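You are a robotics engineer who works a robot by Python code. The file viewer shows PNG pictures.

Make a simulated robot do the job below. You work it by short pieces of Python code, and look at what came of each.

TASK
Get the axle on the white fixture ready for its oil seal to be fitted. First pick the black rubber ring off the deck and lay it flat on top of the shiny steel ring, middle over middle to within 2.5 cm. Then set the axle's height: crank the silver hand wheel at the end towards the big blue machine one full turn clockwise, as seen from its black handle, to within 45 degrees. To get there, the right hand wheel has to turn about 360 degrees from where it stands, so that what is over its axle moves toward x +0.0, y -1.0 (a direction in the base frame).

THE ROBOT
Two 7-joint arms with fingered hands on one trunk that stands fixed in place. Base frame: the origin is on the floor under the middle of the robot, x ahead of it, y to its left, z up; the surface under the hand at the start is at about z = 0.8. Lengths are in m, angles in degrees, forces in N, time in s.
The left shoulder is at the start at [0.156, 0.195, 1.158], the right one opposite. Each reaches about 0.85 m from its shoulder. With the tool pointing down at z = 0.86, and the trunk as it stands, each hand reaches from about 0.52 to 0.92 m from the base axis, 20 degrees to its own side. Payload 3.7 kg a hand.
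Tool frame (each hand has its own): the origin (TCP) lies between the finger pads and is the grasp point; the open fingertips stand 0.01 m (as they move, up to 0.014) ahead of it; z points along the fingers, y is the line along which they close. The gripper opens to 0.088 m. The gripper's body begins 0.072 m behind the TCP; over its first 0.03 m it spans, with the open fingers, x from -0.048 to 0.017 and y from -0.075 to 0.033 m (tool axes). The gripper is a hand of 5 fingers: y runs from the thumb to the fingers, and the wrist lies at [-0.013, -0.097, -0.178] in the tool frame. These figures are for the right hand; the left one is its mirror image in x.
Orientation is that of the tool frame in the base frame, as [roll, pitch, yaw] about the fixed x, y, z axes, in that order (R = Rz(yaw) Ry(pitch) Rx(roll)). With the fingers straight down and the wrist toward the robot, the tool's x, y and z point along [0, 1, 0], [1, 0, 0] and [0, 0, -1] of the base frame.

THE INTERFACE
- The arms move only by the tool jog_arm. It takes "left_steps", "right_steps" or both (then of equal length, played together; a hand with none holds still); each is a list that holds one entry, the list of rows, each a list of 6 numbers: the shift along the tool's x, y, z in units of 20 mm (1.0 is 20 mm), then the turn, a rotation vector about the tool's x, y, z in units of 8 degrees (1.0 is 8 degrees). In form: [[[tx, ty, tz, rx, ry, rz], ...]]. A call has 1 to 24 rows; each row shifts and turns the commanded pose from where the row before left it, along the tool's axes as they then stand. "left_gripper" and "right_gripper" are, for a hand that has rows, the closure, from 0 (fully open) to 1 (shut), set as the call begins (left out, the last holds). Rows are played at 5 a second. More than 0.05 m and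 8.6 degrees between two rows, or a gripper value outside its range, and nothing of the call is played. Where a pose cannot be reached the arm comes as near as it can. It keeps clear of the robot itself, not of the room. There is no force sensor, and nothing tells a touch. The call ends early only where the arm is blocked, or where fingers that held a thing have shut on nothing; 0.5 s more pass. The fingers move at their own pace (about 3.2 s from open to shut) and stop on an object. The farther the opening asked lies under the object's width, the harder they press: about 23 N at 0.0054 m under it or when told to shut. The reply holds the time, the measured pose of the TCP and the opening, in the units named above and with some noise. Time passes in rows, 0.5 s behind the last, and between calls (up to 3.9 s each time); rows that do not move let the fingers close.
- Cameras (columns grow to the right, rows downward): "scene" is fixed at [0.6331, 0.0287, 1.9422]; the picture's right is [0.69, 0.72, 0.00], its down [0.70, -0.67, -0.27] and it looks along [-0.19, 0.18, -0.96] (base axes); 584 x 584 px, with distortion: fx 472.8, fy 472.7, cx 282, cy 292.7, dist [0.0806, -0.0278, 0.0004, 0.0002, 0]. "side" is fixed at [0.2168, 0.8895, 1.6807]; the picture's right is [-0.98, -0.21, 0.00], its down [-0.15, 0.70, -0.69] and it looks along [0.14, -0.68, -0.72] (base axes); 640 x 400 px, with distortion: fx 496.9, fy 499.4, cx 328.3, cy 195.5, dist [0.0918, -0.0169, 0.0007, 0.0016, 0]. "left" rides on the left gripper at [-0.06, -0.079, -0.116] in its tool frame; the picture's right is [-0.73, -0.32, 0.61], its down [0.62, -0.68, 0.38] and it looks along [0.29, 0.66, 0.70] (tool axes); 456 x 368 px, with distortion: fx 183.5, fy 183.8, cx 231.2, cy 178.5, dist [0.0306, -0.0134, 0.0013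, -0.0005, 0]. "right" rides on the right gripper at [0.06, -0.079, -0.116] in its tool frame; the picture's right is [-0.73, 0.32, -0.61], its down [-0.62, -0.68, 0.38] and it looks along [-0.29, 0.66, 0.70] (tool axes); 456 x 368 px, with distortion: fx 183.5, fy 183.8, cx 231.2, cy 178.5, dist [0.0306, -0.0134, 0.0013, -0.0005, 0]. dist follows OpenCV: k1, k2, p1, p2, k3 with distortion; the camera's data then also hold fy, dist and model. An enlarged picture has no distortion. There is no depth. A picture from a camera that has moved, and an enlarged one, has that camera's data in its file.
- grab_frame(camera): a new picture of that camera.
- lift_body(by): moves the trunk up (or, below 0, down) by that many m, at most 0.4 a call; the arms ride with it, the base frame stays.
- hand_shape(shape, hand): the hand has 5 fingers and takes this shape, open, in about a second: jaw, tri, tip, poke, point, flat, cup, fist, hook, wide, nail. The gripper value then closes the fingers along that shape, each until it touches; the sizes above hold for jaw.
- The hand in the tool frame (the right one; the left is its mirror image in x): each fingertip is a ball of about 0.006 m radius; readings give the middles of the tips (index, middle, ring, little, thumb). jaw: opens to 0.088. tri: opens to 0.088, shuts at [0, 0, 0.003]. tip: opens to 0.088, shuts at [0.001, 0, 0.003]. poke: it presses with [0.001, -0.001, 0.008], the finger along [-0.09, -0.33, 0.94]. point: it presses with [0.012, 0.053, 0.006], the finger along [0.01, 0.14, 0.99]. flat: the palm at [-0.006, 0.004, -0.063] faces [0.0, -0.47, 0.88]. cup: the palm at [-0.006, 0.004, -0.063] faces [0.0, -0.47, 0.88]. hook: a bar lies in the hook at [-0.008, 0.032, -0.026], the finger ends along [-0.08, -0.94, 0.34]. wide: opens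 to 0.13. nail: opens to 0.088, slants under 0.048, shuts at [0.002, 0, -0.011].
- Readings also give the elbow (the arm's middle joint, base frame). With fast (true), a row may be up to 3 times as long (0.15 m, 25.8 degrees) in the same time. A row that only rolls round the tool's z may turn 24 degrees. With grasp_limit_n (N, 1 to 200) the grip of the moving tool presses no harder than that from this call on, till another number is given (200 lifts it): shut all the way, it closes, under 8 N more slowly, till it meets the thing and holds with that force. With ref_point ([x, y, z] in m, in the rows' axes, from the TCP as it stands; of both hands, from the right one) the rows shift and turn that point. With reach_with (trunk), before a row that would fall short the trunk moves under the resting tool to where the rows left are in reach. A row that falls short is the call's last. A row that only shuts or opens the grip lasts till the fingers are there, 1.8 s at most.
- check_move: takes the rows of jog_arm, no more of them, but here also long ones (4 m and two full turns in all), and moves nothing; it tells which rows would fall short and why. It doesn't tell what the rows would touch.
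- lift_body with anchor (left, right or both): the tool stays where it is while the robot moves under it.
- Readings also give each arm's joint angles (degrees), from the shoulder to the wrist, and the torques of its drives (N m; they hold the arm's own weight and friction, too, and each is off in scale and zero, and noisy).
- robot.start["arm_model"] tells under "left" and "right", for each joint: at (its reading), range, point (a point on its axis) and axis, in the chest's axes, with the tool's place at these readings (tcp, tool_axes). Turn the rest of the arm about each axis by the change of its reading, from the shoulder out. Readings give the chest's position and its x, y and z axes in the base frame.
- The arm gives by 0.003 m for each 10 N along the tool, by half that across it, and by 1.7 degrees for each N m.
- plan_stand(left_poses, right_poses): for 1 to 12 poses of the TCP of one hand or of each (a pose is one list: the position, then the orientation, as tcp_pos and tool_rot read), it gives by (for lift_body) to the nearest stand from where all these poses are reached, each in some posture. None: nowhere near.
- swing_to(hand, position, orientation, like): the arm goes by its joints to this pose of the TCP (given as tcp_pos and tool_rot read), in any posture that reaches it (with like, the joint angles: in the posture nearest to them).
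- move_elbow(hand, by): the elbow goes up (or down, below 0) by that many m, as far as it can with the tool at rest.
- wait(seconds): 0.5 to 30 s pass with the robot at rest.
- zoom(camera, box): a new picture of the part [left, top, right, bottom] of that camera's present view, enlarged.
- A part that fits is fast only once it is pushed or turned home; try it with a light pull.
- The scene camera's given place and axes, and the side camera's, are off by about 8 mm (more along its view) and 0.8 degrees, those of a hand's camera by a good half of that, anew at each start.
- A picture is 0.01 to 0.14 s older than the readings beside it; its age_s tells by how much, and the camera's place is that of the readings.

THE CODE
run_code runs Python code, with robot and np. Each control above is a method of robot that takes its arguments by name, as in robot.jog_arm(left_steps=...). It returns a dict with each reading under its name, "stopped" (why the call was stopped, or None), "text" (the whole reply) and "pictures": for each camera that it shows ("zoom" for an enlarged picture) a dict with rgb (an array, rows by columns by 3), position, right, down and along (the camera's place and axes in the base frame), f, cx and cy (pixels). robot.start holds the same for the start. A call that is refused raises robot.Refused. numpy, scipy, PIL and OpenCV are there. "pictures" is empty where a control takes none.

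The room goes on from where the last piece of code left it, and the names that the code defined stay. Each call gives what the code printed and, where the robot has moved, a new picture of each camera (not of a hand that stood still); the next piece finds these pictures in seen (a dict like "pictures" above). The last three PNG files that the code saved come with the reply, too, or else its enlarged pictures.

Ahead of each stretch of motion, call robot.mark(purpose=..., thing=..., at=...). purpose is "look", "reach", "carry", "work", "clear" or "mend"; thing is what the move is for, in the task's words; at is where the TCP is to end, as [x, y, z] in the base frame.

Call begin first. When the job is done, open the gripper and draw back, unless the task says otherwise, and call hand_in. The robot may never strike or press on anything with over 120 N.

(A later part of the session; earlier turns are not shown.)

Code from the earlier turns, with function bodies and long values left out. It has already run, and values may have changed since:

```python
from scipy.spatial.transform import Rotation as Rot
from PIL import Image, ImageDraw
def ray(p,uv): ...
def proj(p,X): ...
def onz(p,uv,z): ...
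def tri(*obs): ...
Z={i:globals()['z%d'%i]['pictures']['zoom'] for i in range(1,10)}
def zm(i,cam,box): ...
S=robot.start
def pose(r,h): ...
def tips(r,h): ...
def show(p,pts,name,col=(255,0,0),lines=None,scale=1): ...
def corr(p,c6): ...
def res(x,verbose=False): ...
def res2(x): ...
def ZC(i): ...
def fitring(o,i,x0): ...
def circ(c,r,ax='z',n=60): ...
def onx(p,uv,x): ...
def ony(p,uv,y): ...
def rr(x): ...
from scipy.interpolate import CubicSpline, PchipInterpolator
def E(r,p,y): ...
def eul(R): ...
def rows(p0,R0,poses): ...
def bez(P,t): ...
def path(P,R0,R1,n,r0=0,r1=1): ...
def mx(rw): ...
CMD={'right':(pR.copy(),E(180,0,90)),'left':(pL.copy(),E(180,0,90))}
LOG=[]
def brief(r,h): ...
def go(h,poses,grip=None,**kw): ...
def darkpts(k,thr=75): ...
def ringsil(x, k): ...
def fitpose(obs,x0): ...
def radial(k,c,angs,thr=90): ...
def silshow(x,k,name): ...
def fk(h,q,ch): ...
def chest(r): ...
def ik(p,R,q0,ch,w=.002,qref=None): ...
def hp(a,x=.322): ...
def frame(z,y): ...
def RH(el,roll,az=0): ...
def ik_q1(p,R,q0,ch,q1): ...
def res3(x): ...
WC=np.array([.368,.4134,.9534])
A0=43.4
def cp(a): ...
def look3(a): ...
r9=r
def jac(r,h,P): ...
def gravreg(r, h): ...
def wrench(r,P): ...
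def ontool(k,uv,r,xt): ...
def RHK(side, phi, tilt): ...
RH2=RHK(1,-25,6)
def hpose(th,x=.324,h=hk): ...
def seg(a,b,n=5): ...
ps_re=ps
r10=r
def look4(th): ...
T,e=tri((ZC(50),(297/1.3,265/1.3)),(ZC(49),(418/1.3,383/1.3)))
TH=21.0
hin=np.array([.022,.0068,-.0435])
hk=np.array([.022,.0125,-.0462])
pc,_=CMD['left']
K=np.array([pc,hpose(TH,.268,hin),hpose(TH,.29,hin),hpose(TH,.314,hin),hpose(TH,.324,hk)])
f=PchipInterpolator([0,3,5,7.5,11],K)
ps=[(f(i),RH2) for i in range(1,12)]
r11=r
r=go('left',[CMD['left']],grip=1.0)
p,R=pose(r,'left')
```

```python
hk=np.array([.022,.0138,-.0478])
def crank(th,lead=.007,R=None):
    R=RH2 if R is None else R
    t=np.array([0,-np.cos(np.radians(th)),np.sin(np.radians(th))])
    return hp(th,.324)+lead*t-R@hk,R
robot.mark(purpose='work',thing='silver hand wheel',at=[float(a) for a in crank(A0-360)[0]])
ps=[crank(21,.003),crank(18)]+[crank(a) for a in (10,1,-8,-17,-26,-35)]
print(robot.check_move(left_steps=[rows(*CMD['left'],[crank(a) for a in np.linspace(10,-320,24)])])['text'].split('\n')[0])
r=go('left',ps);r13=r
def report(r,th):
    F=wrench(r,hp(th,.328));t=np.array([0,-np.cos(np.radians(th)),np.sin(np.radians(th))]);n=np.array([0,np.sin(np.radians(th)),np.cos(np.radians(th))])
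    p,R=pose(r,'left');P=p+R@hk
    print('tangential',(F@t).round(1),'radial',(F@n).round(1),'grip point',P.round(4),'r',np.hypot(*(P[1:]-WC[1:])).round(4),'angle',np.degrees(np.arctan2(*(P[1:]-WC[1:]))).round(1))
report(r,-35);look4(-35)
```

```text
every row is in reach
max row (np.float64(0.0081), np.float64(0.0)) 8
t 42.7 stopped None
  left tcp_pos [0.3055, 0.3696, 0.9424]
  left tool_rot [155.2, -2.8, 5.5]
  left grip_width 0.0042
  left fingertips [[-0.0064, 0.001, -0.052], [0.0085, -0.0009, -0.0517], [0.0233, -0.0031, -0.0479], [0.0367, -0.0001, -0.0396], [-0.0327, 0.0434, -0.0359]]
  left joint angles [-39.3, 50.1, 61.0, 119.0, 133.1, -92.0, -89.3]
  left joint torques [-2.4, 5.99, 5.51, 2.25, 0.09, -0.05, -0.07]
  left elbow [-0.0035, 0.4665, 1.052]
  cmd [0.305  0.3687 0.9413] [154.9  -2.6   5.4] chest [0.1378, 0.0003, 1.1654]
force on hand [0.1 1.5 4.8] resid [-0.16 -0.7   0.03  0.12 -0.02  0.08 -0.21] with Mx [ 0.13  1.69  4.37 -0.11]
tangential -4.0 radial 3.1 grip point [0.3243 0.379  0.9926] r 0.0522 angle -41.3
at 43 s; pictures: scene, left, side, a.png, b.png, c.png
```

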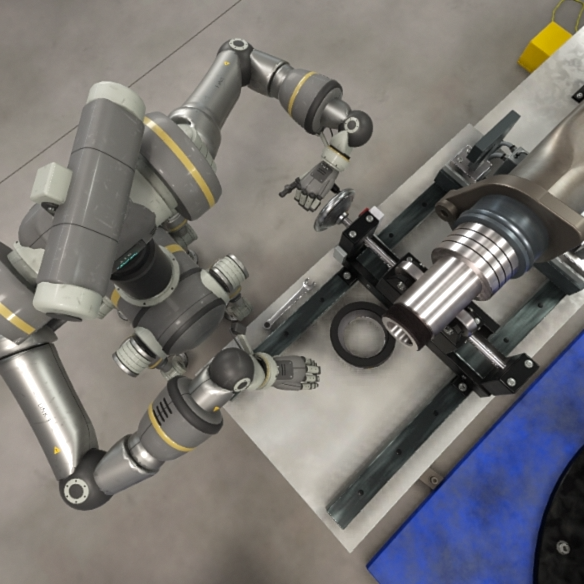

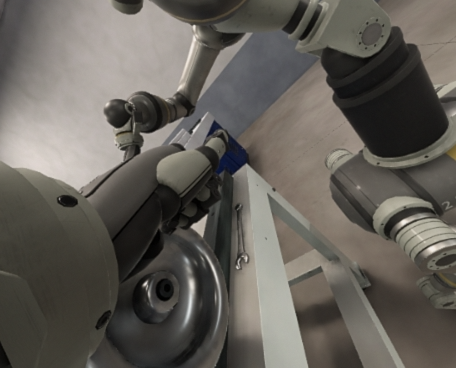

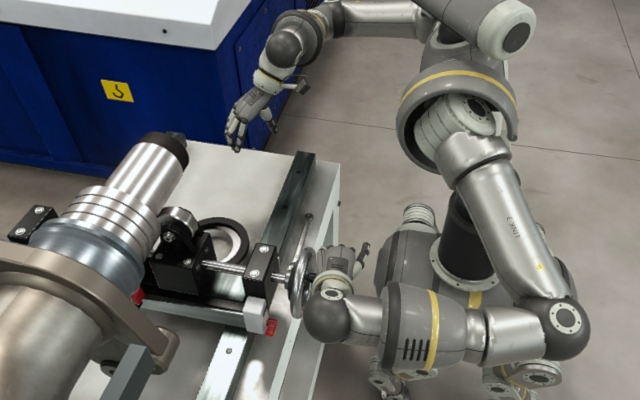

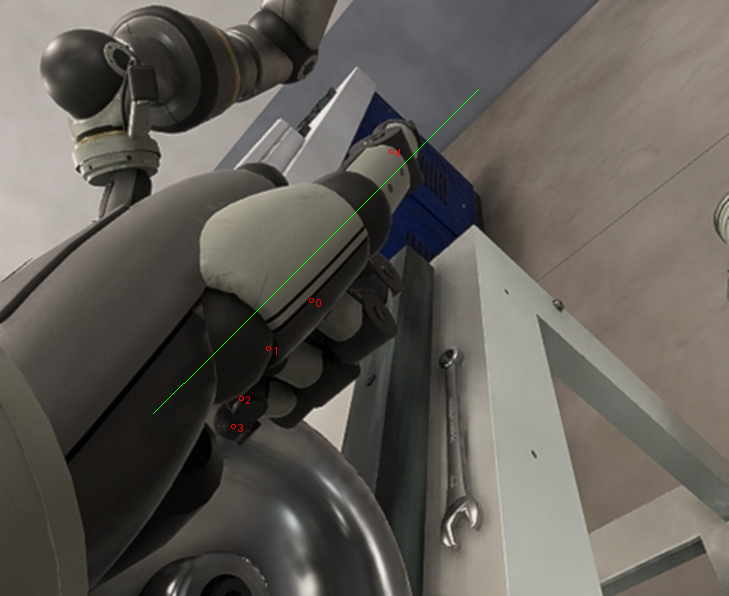

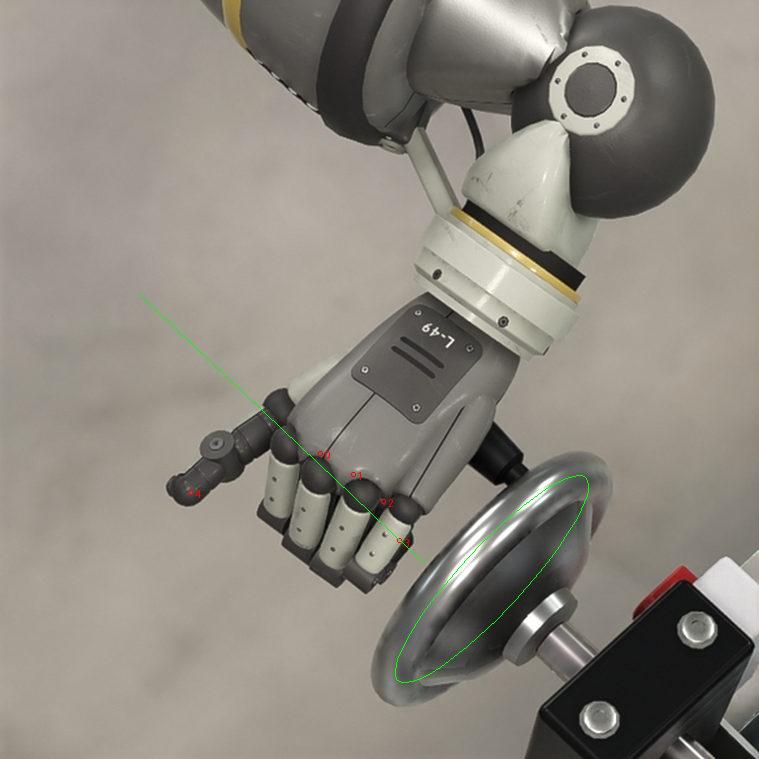

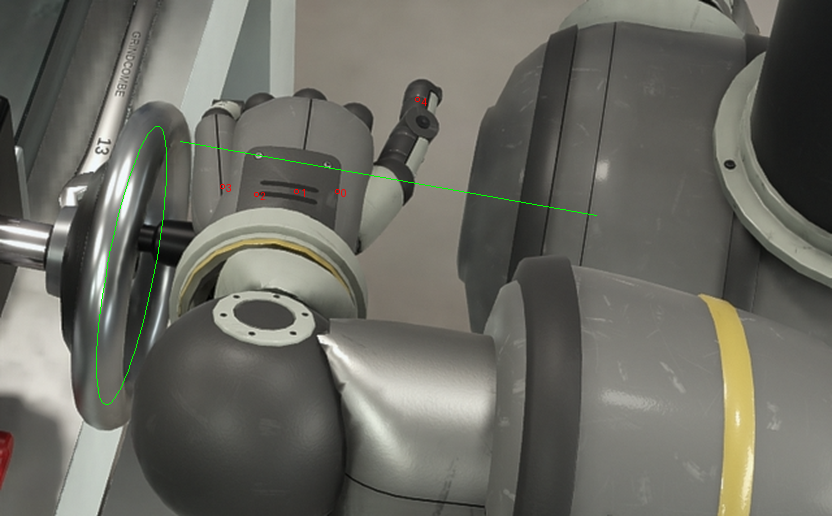

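```python
for k,uv,x in [(50,(150/1.3,238/1.3),.356),(49,(515/1.3,476/1.3),.356)]:
    P=onx(ZC(k),uv,x);print(P.round(4),np.degrees(np.arctan2(*(P[1:]-WC[1:]))).round(1))
p,R=pose(r13,'left')
for x in (.306,.324,.342):
    h=R.T@(hp(TH,x)-p);print(h.round(4),'s,n',((h[1:]-[.004,-.063])@np.array([[.88,-.47],[.47,.88]])).round(4))
def camgap(q,ch):
    p,R,pts=fk('left',q,ch);c=p+R@[-.06,-.079,-.116];a=pts[4]-pts[5];a/=np.linalg.norm(a);d=c-pts[5];return round(d@a,3),round(np.linalg.norm(np.cross(d,a)),3)
for x in (S,r9,r10,r11,r13): print(camgap(x['left_joint angles'],chest(x)),x['left_joint angles'][4:])
qn=np.array(r13['left_joint angles']);ch=chest(r13)
for tilt in (6,10,14):
  q=qn.copy()
  for phi in (-45,-65,-80,-90,-100,-110):
    R=RHK(1,phi,tilt);pz=hp(TH,.323)-R@hk
    q,e=ik(pz,R,q,ch,w=.01)
    c=robot.check_move(left_steps=[rows(*CMD['left'],[(hpose(TH),RH2),(pz,R)])])['text'].split('\n')[0]
    print(tilt,phi,q.round(0),round(e,1),camgap(q,ch),c[:90])
zm(53,'side',[250,240,400,380]);zm(54,'scene',[290,90,400,200])
```

```text
[0.356  0.4297 0.9968] 20.6
[0.356  0.4314 1.0011] 20.7
[ 0.0093 -0.0316 -0.079 ] s,n [-0.0388  0.0027]
[ 0.0272 -0.0304 -0.0774] s,n [-0.0371  0.0035]
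[ 0.0451 -0.0292 -0.0759] s,n [-0.0353  0.0042]
(np.float64(0.031), np.float64(0.092)) [87.4, -115.2, 13.4]
(np.float64(0.063), np.float64(0.074)) [129.1, -97.4, -115.2]
(np.float64(0.086), np.float64(0.046)) [136.0, -107.8, -94.5]
(np.float64(0.08), np.float64(0.055)) [135.4, -99.4, -92.7]
(np.float64(0.075), np.float64(0.062)) [133.1, -92.0, -89.3]
6 -45 [ -33.   52.   54.  102.  149. -103.  -94.] 0.0 (np.float64(0.083), np.float64(0.051)) every row is in reach
6 -65 [ -27.   50.   44.   97.  163. -106.  -93.] 0.0 (np.float64(0.085), np.float64(0.047)) every row is in reach
6 -80 [  -8.   34.   45.   96.  164. -110.  -71.] 0.0 (np.float64(0.092), np.float64(0.03)) every row is in reach
6 -90 [   2.   22.   50.   96.  164. -111.  -55.] 0.0 (np.float64(0.089), np.float64(0.038)) every row is in reach
6 -100 [  11.   12.   56.   97.  164. -109.  -42.] 0.0 (np.float64(0.081), np.float64(0.053)) every row is in reach
6 -110 [  17.    4.   62.   99.  164. -105.  -32.] 0.0 (np.float64(0.072), np.float64(0.066)) every row is in reach
10 -45 [ -33.   50.   55.  103.  149. -100.  -93.] 0.0 (np.float64(0.081), np.float64(0.054)) every row is in reach
10 -65 [ -28.   47.   46.   99.  163. -103.  -91.] 0.0 (np.float64(0.084), np.float64(0.049)) every row is in reach
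10 -80 [ -11.   34.   46.   97.  164. -107.  -72.] 0.0 (np.float64(0.09), np.float64(0.036)) every row is in reach
10 -90 [  -2.   23.   50.   98.  164. -107.  -58.] 0.0 (np.float64(0.088), np.float64(0.04)) every row is in reach
10 -100 [   6.   14.   55.   98.  164. -105.  -46.] 0.0 (np.float64(0.081), np.float64(0.053)) every row is in reach
10 -110 [  12.    6.   59.  100.  164. -102.  -36.] 0.0 (np.float64(0.072), np.float64(0.065)) every row is in reach
14 -45 [-34.  47.  57. 104. 148. -97. -92.] 0.0 (np.float64(0.079), np.float64(0.056)) every row is in reach
14 -65 [ -28.   45.   48.  100.  162. -100.  -89.] 0.0 (np.float64(0.082), np.float64(0.052)) every row is in reach
14 -80 [ -14.   33.   46.   99.  164. -103.  -74.] 0.0 (np.float64(0.088), np.float64(0.042)) every row is in reach
14 -90 [  -5.   24.   49.   99.  164. -103.  -60.] 0.0 (np.float64(0.086), np.float64(0.044)) every row is in reach
14 -100 [   2.   15.   53.  100.  164. -102.  -49.] 0.0 (np.float64(0.08), np.float64(0.054)) every row is in reach
14 -110 [  8.   7.  58. 102. 164. -98. -39.] 0.0 (np.float64(0.071), np.float64(0.066)) every row is in reach
at 43 s; pictures: scene, side, 219_zoom.png, 220_zoom.png
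```

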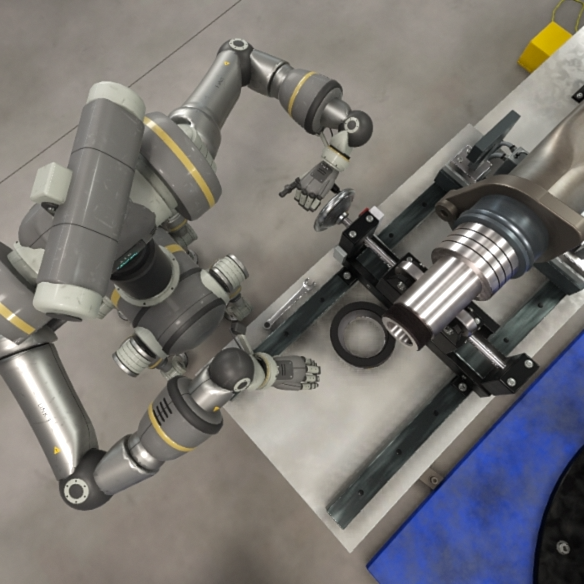

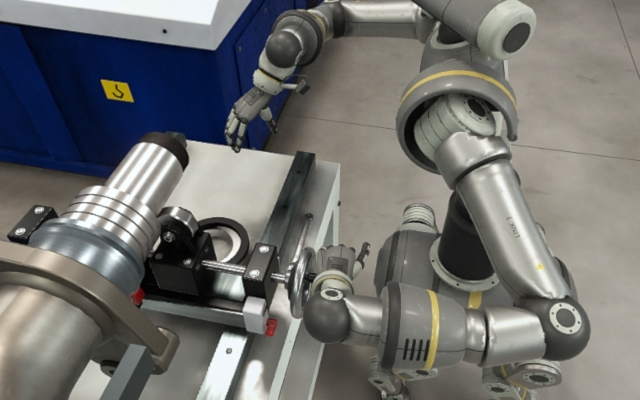

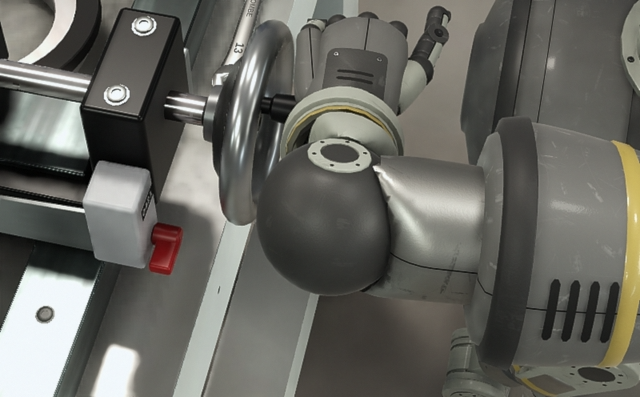

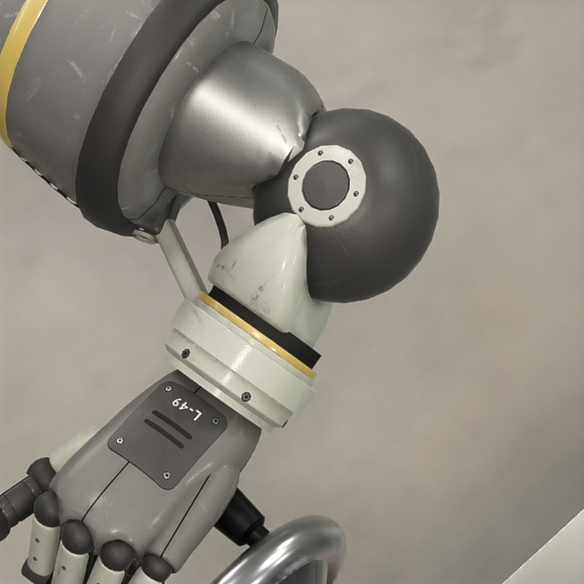

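```python
PN=np.array([0,-.47,.88]);PN/=np.linalg.norm(PN);PS=np.array([0,PN[2],-PN[1]]);P0=np.array([.022,.004,-.063])
def RT(phi,tilt):
    R=E(phi,0,0)@np.array([[1,0,0],[0,-1,0],[0,0,-1.]])
    return R@Rot.from_rotvec(-PN*np.radians(tilt)).as_matrix()
edge=np.array([[.05,.036,-.044],[.049,.0315,-.027],[.047,.017,-.0695],[.048,-.01,-.085],[.047,-.058,-.125]])
def hpose2(th,phi,tilt,s,n,push=np.zeros(3)):
    R=RT(phi,tilt);h=P0+s*PS+n*PN
    p=hp(th,0)-R@h;p[0]=.3542-(edge@R.T)[:,0].max()
    return p+push,R
print('wrist x',(RT(0,20)@[0,-.097,-.178])[0],'finger seat s,n',(np.array([.022,.0133,-.0467])-P0)@np.c_[PS,PN])
pc,Rc=CMD['left'];print(pc,hpose2(TH,-25,6,-.037,.0035)[0])
kn=np.array([[1,-25.5,6,-.036,.008],[3,-30,6.5,-.031,.011],[8,-58,13,-.017,.011],[13,-90,20,-.007,.011],[16,-102,20,-.005,.008]])
f=PchipInterpolator(kn[:,0],kn[:,1:])
ps0=[hpose2(TH,*f(i)) for i in range(1,17)]
print(mx(rows(pc,Rc,ps0)),np.array([p for p,_ in ps0]).round(3)[::3])
# turn schedule over the handle angle: phi, tilt, s, n
sch=np.array([[21,-102,20,-.005,.003],[0,-99,20,-.005,.003],[-25,-88,20,-.004,.003],[-60,-62,15,-.002,.003],[-100,-36,8,.003,.004],[-130,-24,6,.011,.007],[-155,-16,6,.0158,.010],[-230,3,6,.0158,.010],[-320,20,6,.0158,.010]])
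fs=PchipInterpolator(-sch[:,0],sch[:,1:])
def crank2(th,lead=.0063):
    phi,tilt,s,n=fs(-th);t=np.array([0,-np.cos(np.radians(th)),np.sin(np.radians(th))]);N=RT(phi,tilt)@PN
    d=N/(N@t) if th>-45 else t
    return hpose2(th,phi,tilt,s,n,lead*d)
allp=ps0[1::3]+[ps0[-1]]+[crank2(a) for a in np.linspace(10,-318,18)]
print(robot.check_move(left_steps=[rows(pc,Rc,allp)])['text'].split('\n')[0])
q=qn.copy()
for p,R in allp:
    q,e=ik(p,R,q,ch,w=.01);print(q.round(0),round(e,1),camgap(q,ch),fk('left',q,ch)[2][5].round(2))
```

```text
wrist x -0.057944574752135936 finger seat s,n [0.01588237 0.00999652]
[0.30503868 0.36866293 0.94125662] [0.30332138 0.36966262 0.94379549]
(np.float64(0.0079), np.float64(7.11)) [[0.303 0.37  0.949]
 [0.303 0.371 0.961]
 [0.303 0.368 0.978]
 [0.303 0.369 0.997]
 [0.303 0.373 1.013]
 [0.303 0.374 1.023]]
every row is in reach
[-40.  51.  62. 118. 136. -93. -87.] 0.0 (np.float64(0.077), np.float64(0.059)) [0.3  0.54 1.07]
[-37.  49.  59. 113. 145. -95. -87.] 0.0 (np.float64(0.078), np.float64(0.057)) [0.29 0.56 1.04]
[-34.  46.  53. 108. 159. -96. -85.] 0.0 (np.float64(0.08), np.float64(0.055)) [0.28 0.57 1.  ]
[-19.  34.  50. 106. 164. -97. -67.] 0.0 (np.float64(0.083), np.float64(0.051)) [0.26 0.56 0.95]
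[ -6.  20.  53. 105. 164. -97. -47.] 0.0 (np.float64(0.075), np.float64(0.061)) [0.26 0.54 0.91]
[ -1.  14.  55. 106. 164. -95. -40.] 0.0 (np.float64(0.069), np.float64(0.068)) [0.26 0.53 0.9 ]
[ -2.  11.  54. 110. 162. -94. -40.] 0.0 (np.float64(0.069), np.float64(0.068)) [0.26 0.51 0.9 ]
[ -3.  11.  54. 112. 159. -96. -42.] 0.0 (np.float64(0.071), np.float64(0.066)) [0.26 0.5  0.91]
[ -3.  12.  54. 114. 152. -99. -46.] 0.0 (np.float64(0.077), np.float64(0.059)) [0.26 0.5  0.92]
[  -3.   15.   54.  114.  143. -106.  -53.] 0.0 (np.float64(0.085), np.float64(0.046)) [0.26 0.51 0.93]
[  -3.   18.   53.  115.  134. -112.  -60.] 0.0 (np.float64(0.091), np.float64(0.033)) [0.28 0.51 0.95]
[  -4.   22.   52.  116.  125. -115.  -68.] 0.0 (np.float64(0.094), np.float64(0.023)) [0.29 0.51 0.97]
[  -7.   26.   50.  116.  117. -115.  -75.] 0.0 (np.float64(0.094), np.float64(0.023)) [0.29 0.52 0.98]
[  -8.   29.   50.  115.  111. -115.  -81.] 0.0 (np.float64(0.094), np.float64(0.025)) [0.3  0.52 0.99]
[  -9.   32.   51.  114.  107. -115.  -84.] 0.0 (np.float64(0.093), np.float64(0.028)) [0.3  0.53 0.99]
[ -10.   34.   52.  113.  102. -115.  -87.] 0.0 (np.float64(0.092), np.float64(0.03)) [0.3  0.54 1.  ]
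[ -11.   36.   53.  112.   99. -115.  -89.] 0.0 (np.float64(0.092), np.float64(0.032)) [0.3  0.55 1.02]
[ -12.   38.   55.  112.   96. -115.  -91.] 0.0 (np.float64(0.091), np.float64(0.034)) [0.3  0.55 1.03]
[ -13.   40.   57.  113.   95. -115.  -91.] 0.0 (np.float64(0.091), np.float64(0.034)) [0.3  0.56 1.05]
[ -14.   42.   59.  114.   94. -115.  -90.] 0.0 (np.float64(0.091), np.float64(0.033)) [0.3  0.56 1.07]
[ -16.   44.   62.  117.   93. -115.  -89.] 0.0 (np.float64(0.092), np.float64(0.032)) [0.3  0.55 1.1 ]
[ -18.   46.   64.  120.   93. -115.  -86.] 0.0 (np.float64(0.092), np.float64(0.03)) [0.3  0.54 1.12]
[ -19.   47.   67.  123.   94. -115.  -83.] 0.0 (np.float64(0.093), np.float64(0.027)) [0.3  0.52 1.14]
[ -21.   49.   68.  128.   94. -115.  -79.] 0.0 (np.float64(0.094), np.float64(0.024)) [0.3  0.5  1.15]
at 43 s; pictures: scene, side
```

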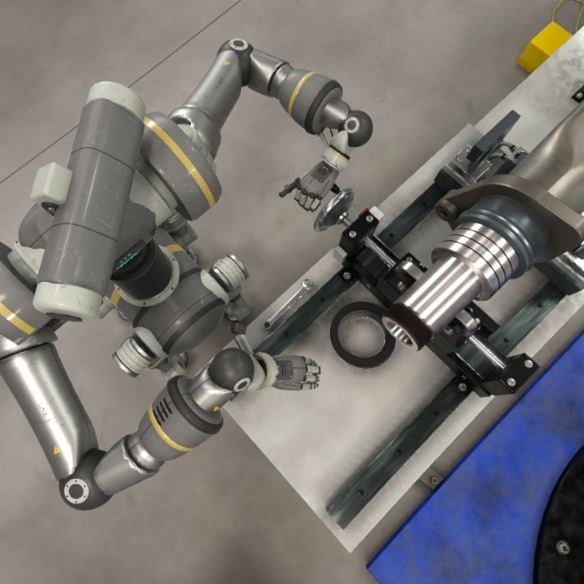

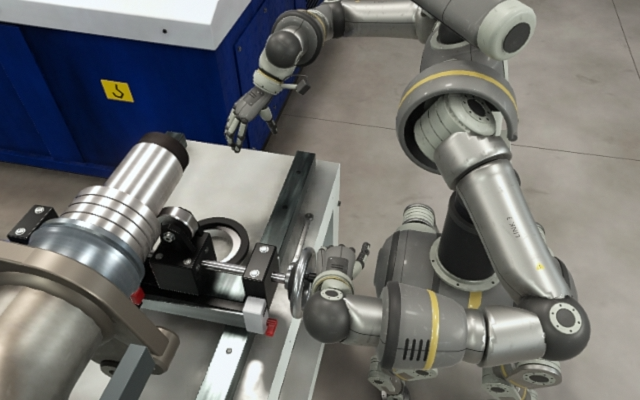

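```python
robot.mark(purpose='mend',thing='black handle of the silver hand wheel',at=[float(a) for a in ps0[-1][0]])
r=go('left',ps0,grip=0.0);r14=r
F=wrench(r,hp(TH,.322))
if r['stopped'] is None and np.linalg.norm(F)<8:
    robot.mark(purpose='work',thing='silver hand wheel',at=[float(a) for a in crank2(A0-360)[0]])
    r=go('left',[crank2(21,0),crank2(21,.004),crank2(19),crank2(15)]);r15=r
    F=wrench(r,hp(15,.322))
look4(15)
```

```text
max row (np.float64(0.0079), np.float64(7.11)) 16
t 46.4 stopped None
  left tcp_pos [0.304, 0.3743, 1.0232]
  left tool_rot [78.8, 19.3, 5.7]
  left grip_width 0.0402
  left fingertips [[-0.0072, 0.0282, -0.0136], [0.0079, 0.0305, -0.0093], [0.0241, 0.0254, -0.0137], [0.0403, 0.0177, -0.0251], [-0.0413, 0.0412, -0.0346]]
  left joint angles [-0.7, 13.8, 55.0, 106.0, 164.0, -94.8, -39.5]
  left joint torques [-0.5, 8.02, 3.55, 5.81, 0.58, 0.35, -0.19]
  left elbow [0.0559, 0.2982, 0.8585]
  cmd [0.303  0.374  1.0228] [79.  19.2  5.8] chest [0.1378, 0.0007, 1.1656]
force on hand [ 0.5 -0.8 -0.1] resid [ 0.01 -0.9  -0.06  0.23 -0.    0.03 -0.25] with Mx [ 0.55 -1.47 -0.21 -0.17]
max row (np.float64(0.005), np.float64(0.3)) 4
t 47.5 stopped None
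  left tcp_pos [0.3054, 0.3666, 1.0202]
  left tool_rot [80.1, 18.8, 7.1]
  left grip_width 0.0402
  left fingertips [[-0.0072, 0.0282, -0.0136], [0.0079, 0.0305, -0.0093], [0.0241, 0.0254, -0.0137], [0.0403, 0.0177, -0.0251], [-0.0413, 0.0412, -0.0346]]
  left joint angles [-1.0, 12.6, 55.1, 107.6, 162.6, -94.6, -40.6]
  left joint torques [-1.65, 4.65, -1.02, 9.68, -0.9, -2.61, 0.19]
  left elbow [0.0535, 0.2935, 0.8558]
  cmd [0.303  0.3569 1.0206] [79.4 19.1  5.9] chest [0.1383, 0.0016, 1.164]
force on hand [ 3.8 21.6  4.5] resid [ 0.23 -0.85  0.05  0.18 -0.02  0.03 -0.17] with Mx [ 3.78 21.2   4.39 -0.11]
at 47 s; pictures: scene, left, side, a.png, b.png, c.png
```

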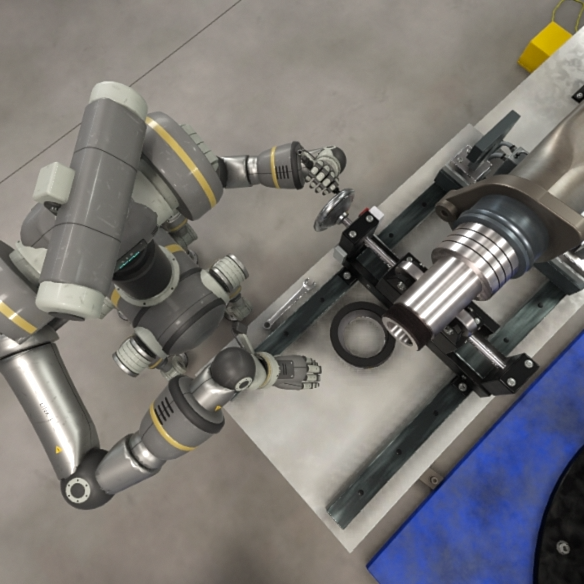

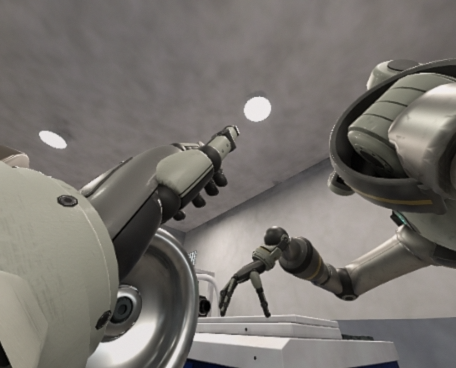

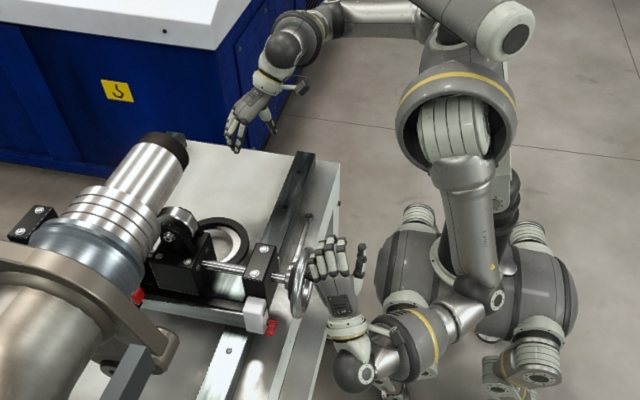

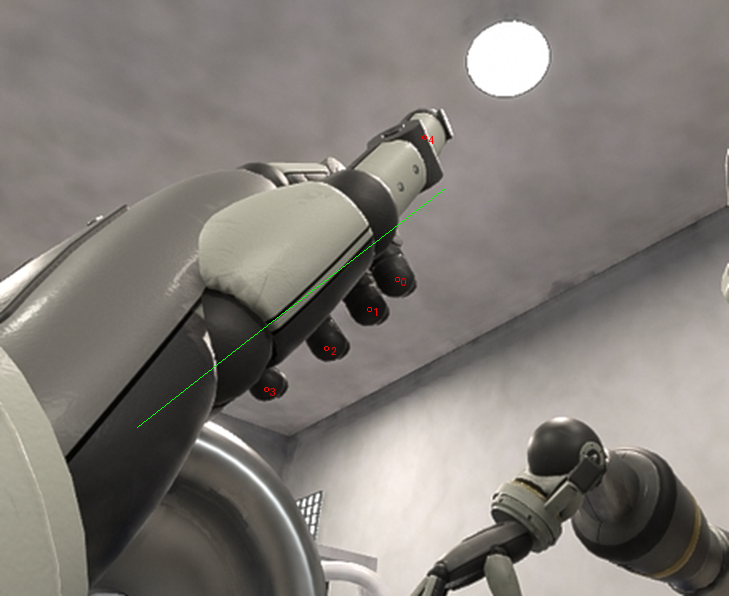

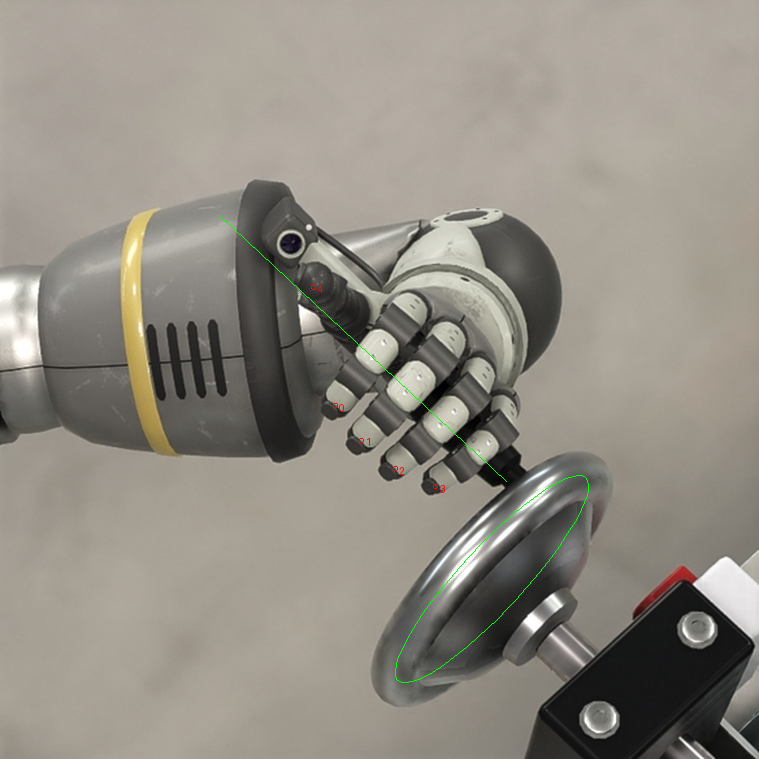

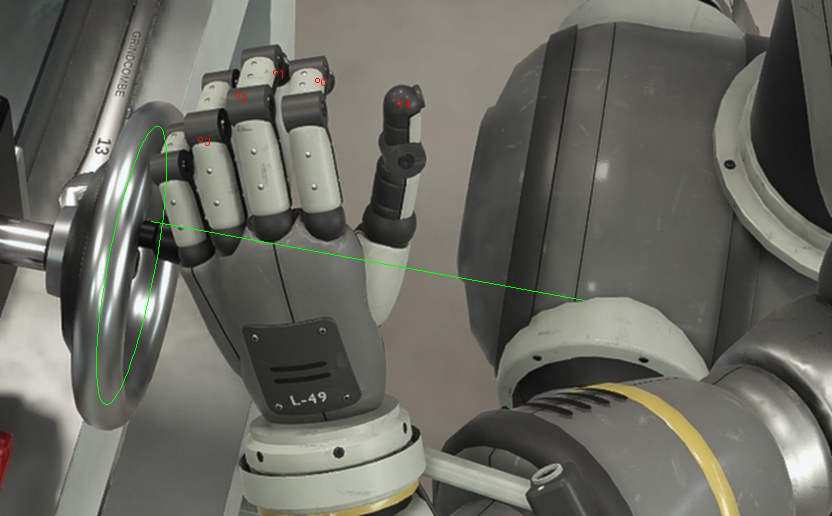

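```python
def ang(k,uv,x=.356):
    ths=np.arange(-180,180,.25);d=np.linalg.norm(proj(ZC(k),[hp(a,x) for a in ths])-uv,axis=1);i=d.argmin();return ths[i],d[i].round(1)
def seat(r,th):
    p,R=pose(r,'left')
    for x in (.306,.324,.342):
        h=R.T@(hp(th,x)-p);print(h.round(4),'s,n',((h-P0)@np.c_[PS,PN]).round(4))
zm(55,'side',[250,240,400,380]);zm(56,'scene',[290,90,400,200])
a=np.concatenate([Z[53]['rgb'][60:150,230:320],Z[55]['rgb'][60:150,230:320]],1);b=np.concatenate([Z[54]['rgb'][490:580,210:300],Z[56]['rgb'][490:580,210:300]],1)
im=(np.concatenate([a,b],0)/255.)**.6*255
Image.fromarray(im.astype(np.uint8)).resize((900,900),Image.LANCZOS).save('a.png')
seat(r15,19.3)
```

```text
[ 0.014  -0.0037 -0.0648] s,n [-0.0076  0.0021]
[ 0.0309  0.0016 -0.0616] s,n [-0.0014  0.0024]
[ 0.0478  0.0069 -0.0584] s,n [0.0047 0.0027]
at 47 s; pictures: a.png
```

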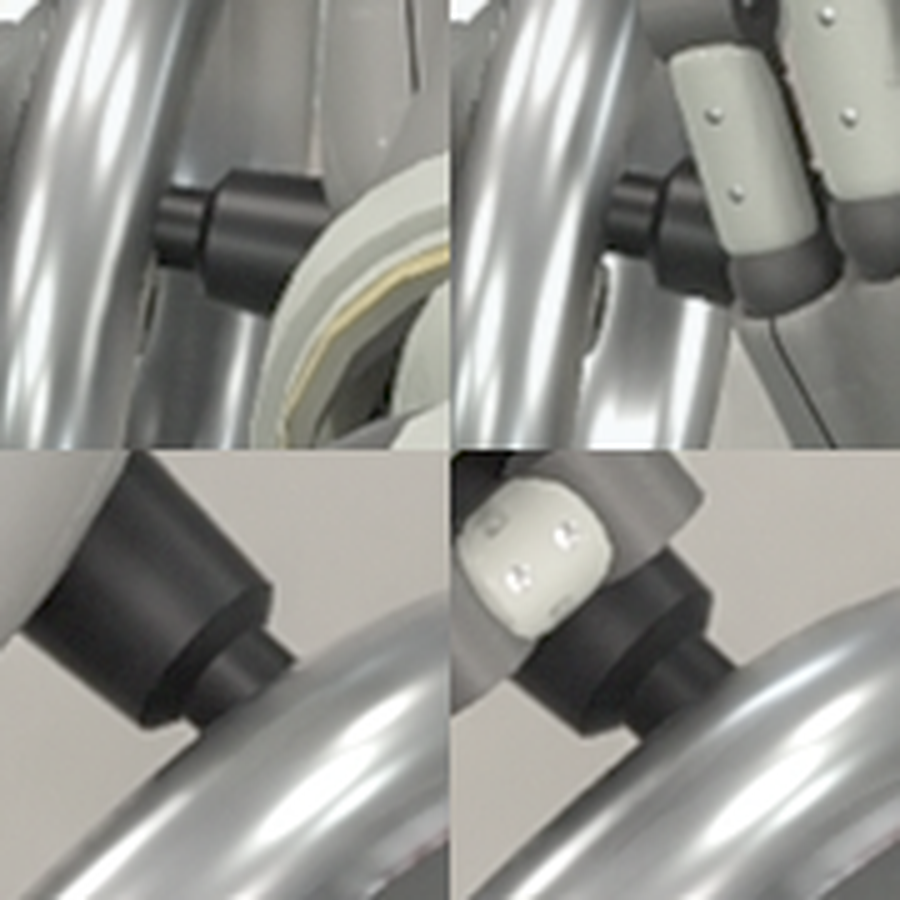

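```python
def rep(r,th):
    F=wrench(r,hp(th,.322));t=np.array([0,-np.cos(np.radians(th)),np.sin(np.radians(th))]);n=np.array([0,np.sin(np.radians(th)),np.cos(np.radians(th))])
    print('tangential',(F@t).round(1),'radial',(F@n).round(1));seat(r,th);return F,F@t
r=go('left',[crank2(a,.008) for a in (11,5,-1)]);r16=r
F,Ft=rep(r,1);th=1
if r['stopped'] is None and abs(Ft)<25:
    r=go('left',[crank2(a,.008) for a in (-6,-14,-23,-32,-41,-50,-59,-68,-77,-86,-94,-100)]);r17=r
    F,Ft=rep(r,-100);th=-100
def look5(th):
    L=[np.array([hp(th,.302),hp(th,.356)])];t=tips(LOG[-1],'left')
    zm(49,'scene',[275,145,385,255]);zm(50,'side',[235,235,405,345]);zm(48,'left',[60,150,300,368])
    show(ZC(48),t,'a.png',lines=L,scale=1.6);show(ZC(49),t,'b.png',lines=L,scale=1.3);show(ZC(50),t,'c.png',lines=L,scale=1.3)
look5(th)
```

```text
max row (np.float64(0.0056), np.float64(1.27)) 3
t 48.4 stopped None
  left tcp_pos [0.305, 0.3499, 1.0211]
  left tool_rot [84.0, 17.9, 8.3]
  left grip_width 0.0402
  left fingertips [[-0.0072, 0.0282, -0.0136], [0.0079, 0.0305, -0.0093], [0.0241, 0.0254, -0.0137], [0.0403, 0.0177, -0.0251], [-0.0413, 0.0412, -0.0346]]
  left joint angles [-1.4, 12.0, 54.9, 110.5, 160.1, -95.0, -41.7]
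  left joint torques [-2.46, 3.51, -1.82, 7.08, -1.43, -2.71, 0.28]
  left elbow [0.0511, 0.2863, 0.8542]
  cmd [0.303  0.341  1.0185] [82.4 18.8  6.9] chest [0.1374, 0.0017, 1.165]
force on hand [ 4.1 20.  12. ] resid [ 0.75 -0.38 -0.17 -0.27  0.01 -0.06 -0.19] with Mx [ 4.15 19.43 11.77 -0.16]
tangential -19.8 radial 12.3
[ 0.0149 -0.0058 -0.0645] s,n [-0.0094  0.0033]
[ 0.0318 -0.0007 -0.0614] s,n [-0.0033  0.0036]
[ 0.0488  0.0045 -0.0582] s,n [0.0027 0.004 ]
max row (np.float64(0.0153), np.float64(7.46)) 12
t 51.2 stopped None
  left tcp_pos [0.3036, 0.3291, 0.8946]
  left tool_rot [145.5, -0.5, 7.9]
  left grip_width 0.0402
  left fingertips [[-0.0072, 0.0282, -0.0136], [0.0079, 0.0305, -0.0093], [0.0241, 0.0254, -0.0137], [0.0403, 0.0177, -0.0251], [-0.0413, 0.0412, -0.0346]]
  left joint angles [-20.8, 36.3, 47.0, 117.4, 125.6, -99.1, -83.8]
  left joint torques [-3.27, 7.45, 3.63, -1.08, -2.09, 0.03, 0.1]
  left elbow [0.0034, 0.4121, 0.955]
  cmd [0.3032 0.3313 0.8873] [144.1   1.1   7.9] chest [0.1368, -0.002, 1.1661]
force on hand [-1.2 -6.8 17.1] resid [ 0.67  0.12 -0.32 -0.4   0.   -0.04 -0.21] with Mx [-1.21 -6.67 16.81 -0.09]
tangential -18.1 radial 3.7
[ 0.0075  0.0009 -0.0599] s,n [-0.0013  0.0042]
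[ 0.0253  0.0028 -0.0584] s,n [0.0011 0.0046]
[ 0.0431  0.0048 -0.0568] s,n [0.0036 0.0051]
at 51 s; pictures: scene, left, side, a.png, b.png, c.png
```

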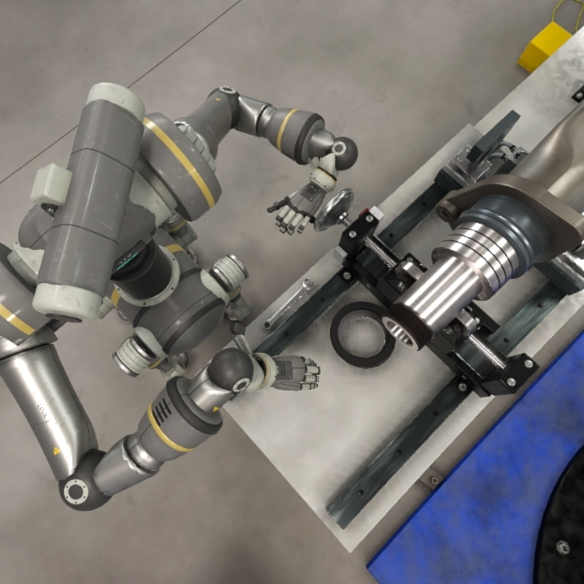

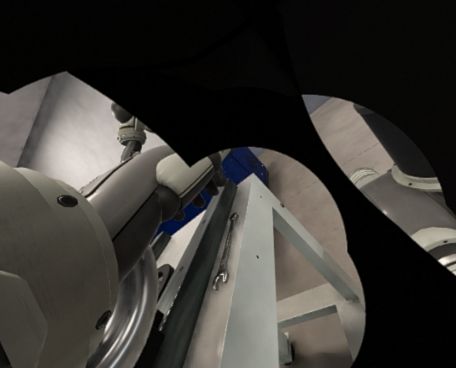

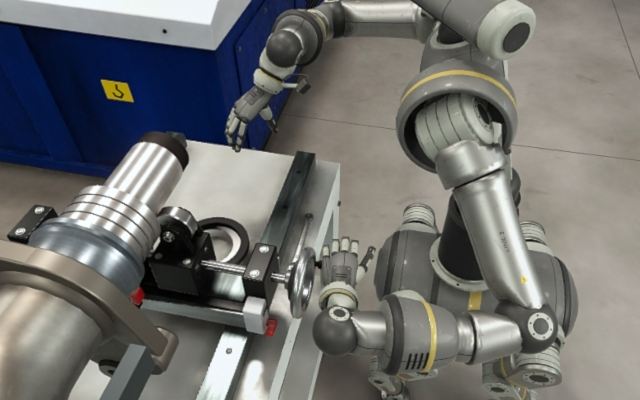

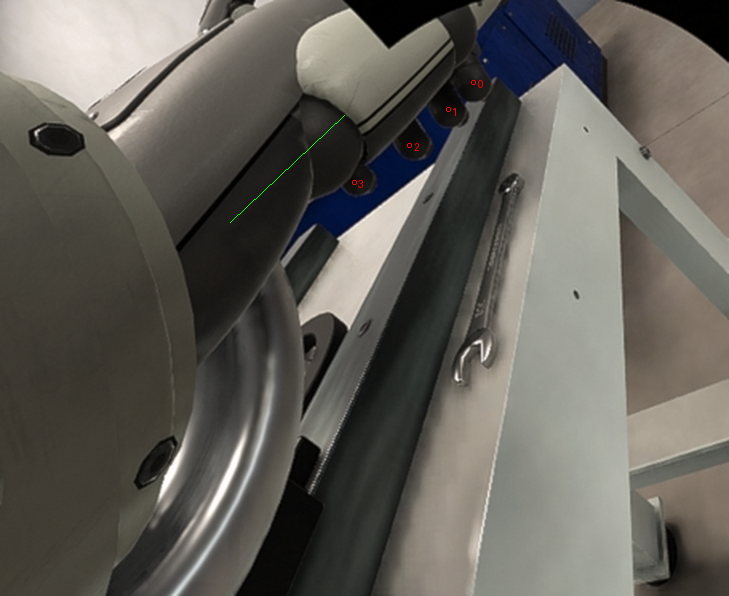

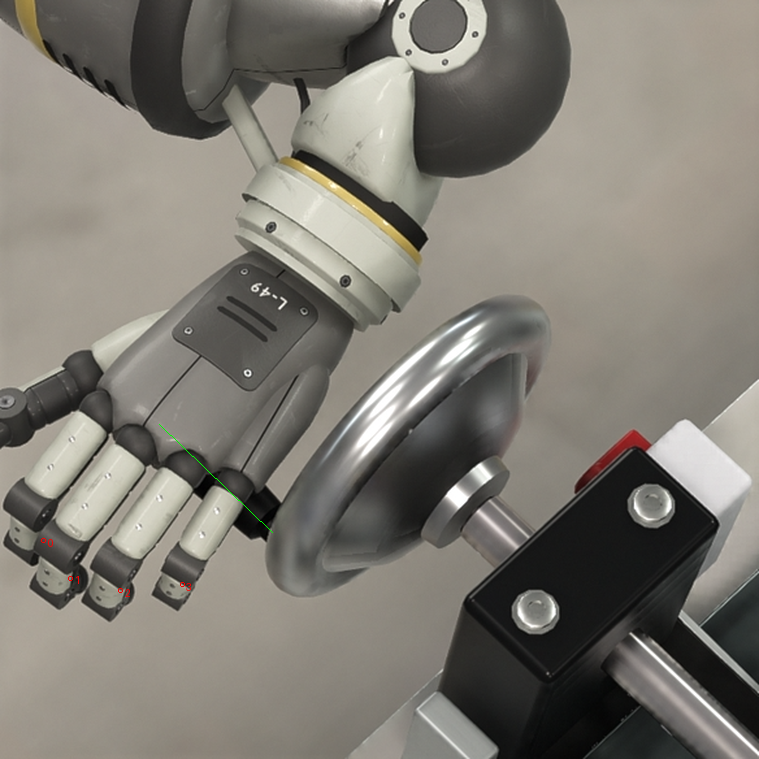

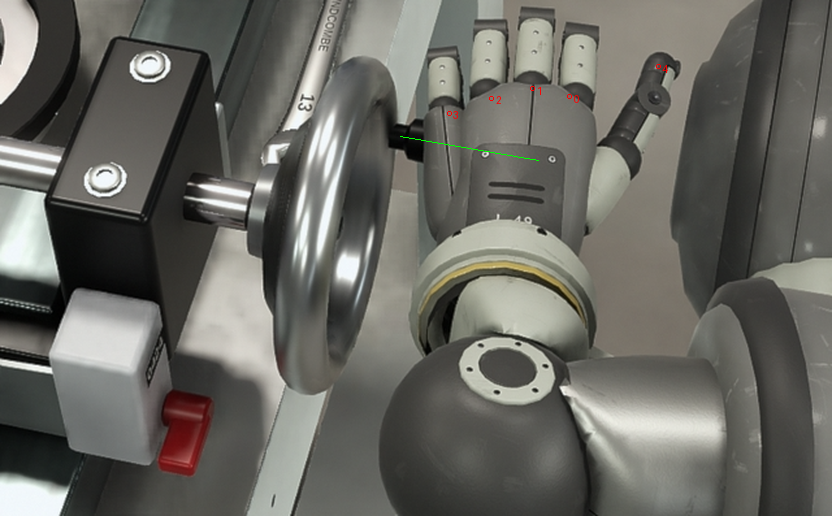

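```python
def c3(a,lead=.008):
    p,R=crank2(a,lead);return p+[.0015*np.clip((-100-a)/40,0,1),0,0],R
print(robot.check_move(left_steps=[rows(*CMD['left'],[c3(a) for a in np.linspace(-108,-322,24)])])['text'].split('\n')[0])
r=go('left',[c3(a) for a in (-105,-112,-120,-128,-136,-143)]);r18=r
F,Ft=rep(r,-143);th=-143
if r['stopped'] is None and np.linalg.norm(F)<32:
    r=go('left',[c3(a) for a in (-147,-152,-157,-162,-167,-172,-178,-184,-191,-198,-205,-211,-215)],grip=1.0);r19=r
    th=-215;F,Ft=rep(r,th)
look5(th)
```

```text
every row is in reach
max row (np.float64(0.0114), np.float64(3.14)) 6
t 52.9 stopped None
  left tcp_pos [0.3067, 0.3779, 0.8657]
  left tool_rot [161.2, -2.3, 4.9]
  left grip_width 0.0402
  left fingertips [[-0.0072, 0.0282, -0.0136], [0.0079, 0.0305, -0.0093], [0.0241, 0.0254, -0.0137], [0.0384, 0.0202, -0.0257], [-0.0413, 0.0412, -0.0346]]
  left joint angles [-25.3, 43.6, 48.2, 114.8, 115.5, -97.4, -91.1]
  left joint torques [-3.17, 7.9, 5.74, -3.01, -2.55, 0.04, 0.32]
  left elbow [0.0082, 0.4432, 0.9845]
  cmd [0.3048 0.3821 0.8576] [160.3  -0.9   5.9] chest [0.1373, -0.0018, 1.1676]
force on hand [  0.4 -13.6  14.4] resid [ 0.31 -0.16 -0.4  -0.82  0.12 -0.02  0.16] with Mx [  0.25 -15.34  16.02   0.54]
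tangential -19.5 radial -3.3
[ 0.0016  0.0106 -0.0458] s,n [0.0139 0.0121]
[ 0.0195  0.0118 -0.0446] s,n [0.0156 0.0125]
[ 0.0374  0.013  -0.0435] s,n [0.0172 0.013 ]
max row (np.float64(0.0079), np.float64(1.81)) 13
t 56.0 stopped None
  left tcp_pos [0.3048, 0.4548, 0.8643]
  left tool_rot [-178.7, -2.0, 4.1]
  left grip_width 0.0172
  left fingertips [[-0.0055, 0.0052, -0.0472], [0.0086, 0.0085, -0.03], [0.0239, 0.0112, -0.0277], [0.0394, 0.0164, -0.0307], [-0.033, 0.0442, -0.0361]]
  left joint angles [-29.1, 48.2, 55.7, 113.7, 102.0, -99.4, -92.9]
  left joint torques [1.42, 11.1, 13.75, -0.84, -0.66, 1.11, -0.12]
  left elbow [0.0122, 0.4585, 1.0158]
  cmd [0.3048 0.4603 0.8682] [179.5  -2.8   5.3] chest [0.1386, -0.0009, 1.1658]
force on hand [ -3.8 -17.9 -10.7] resid [-0.43 -1.29  0.38 -0.21  0.07  0.13 -0.26] with Mx [ -3.84 -18.62 -10.41   0.17]
tangential -20.8 radial -1.5
[ 0.002   0.011  -0.0474] s,n [0.0135 0.0105]
[ 0.0199  0.0123 -0.0468] s,n [0.015  0.0104]
[ 0.0379  0.0136 -0.0462] s,n [0.0164 0.0103]
at 56 s; pictures: scene, left, side, a.png, b.png, c.png
```

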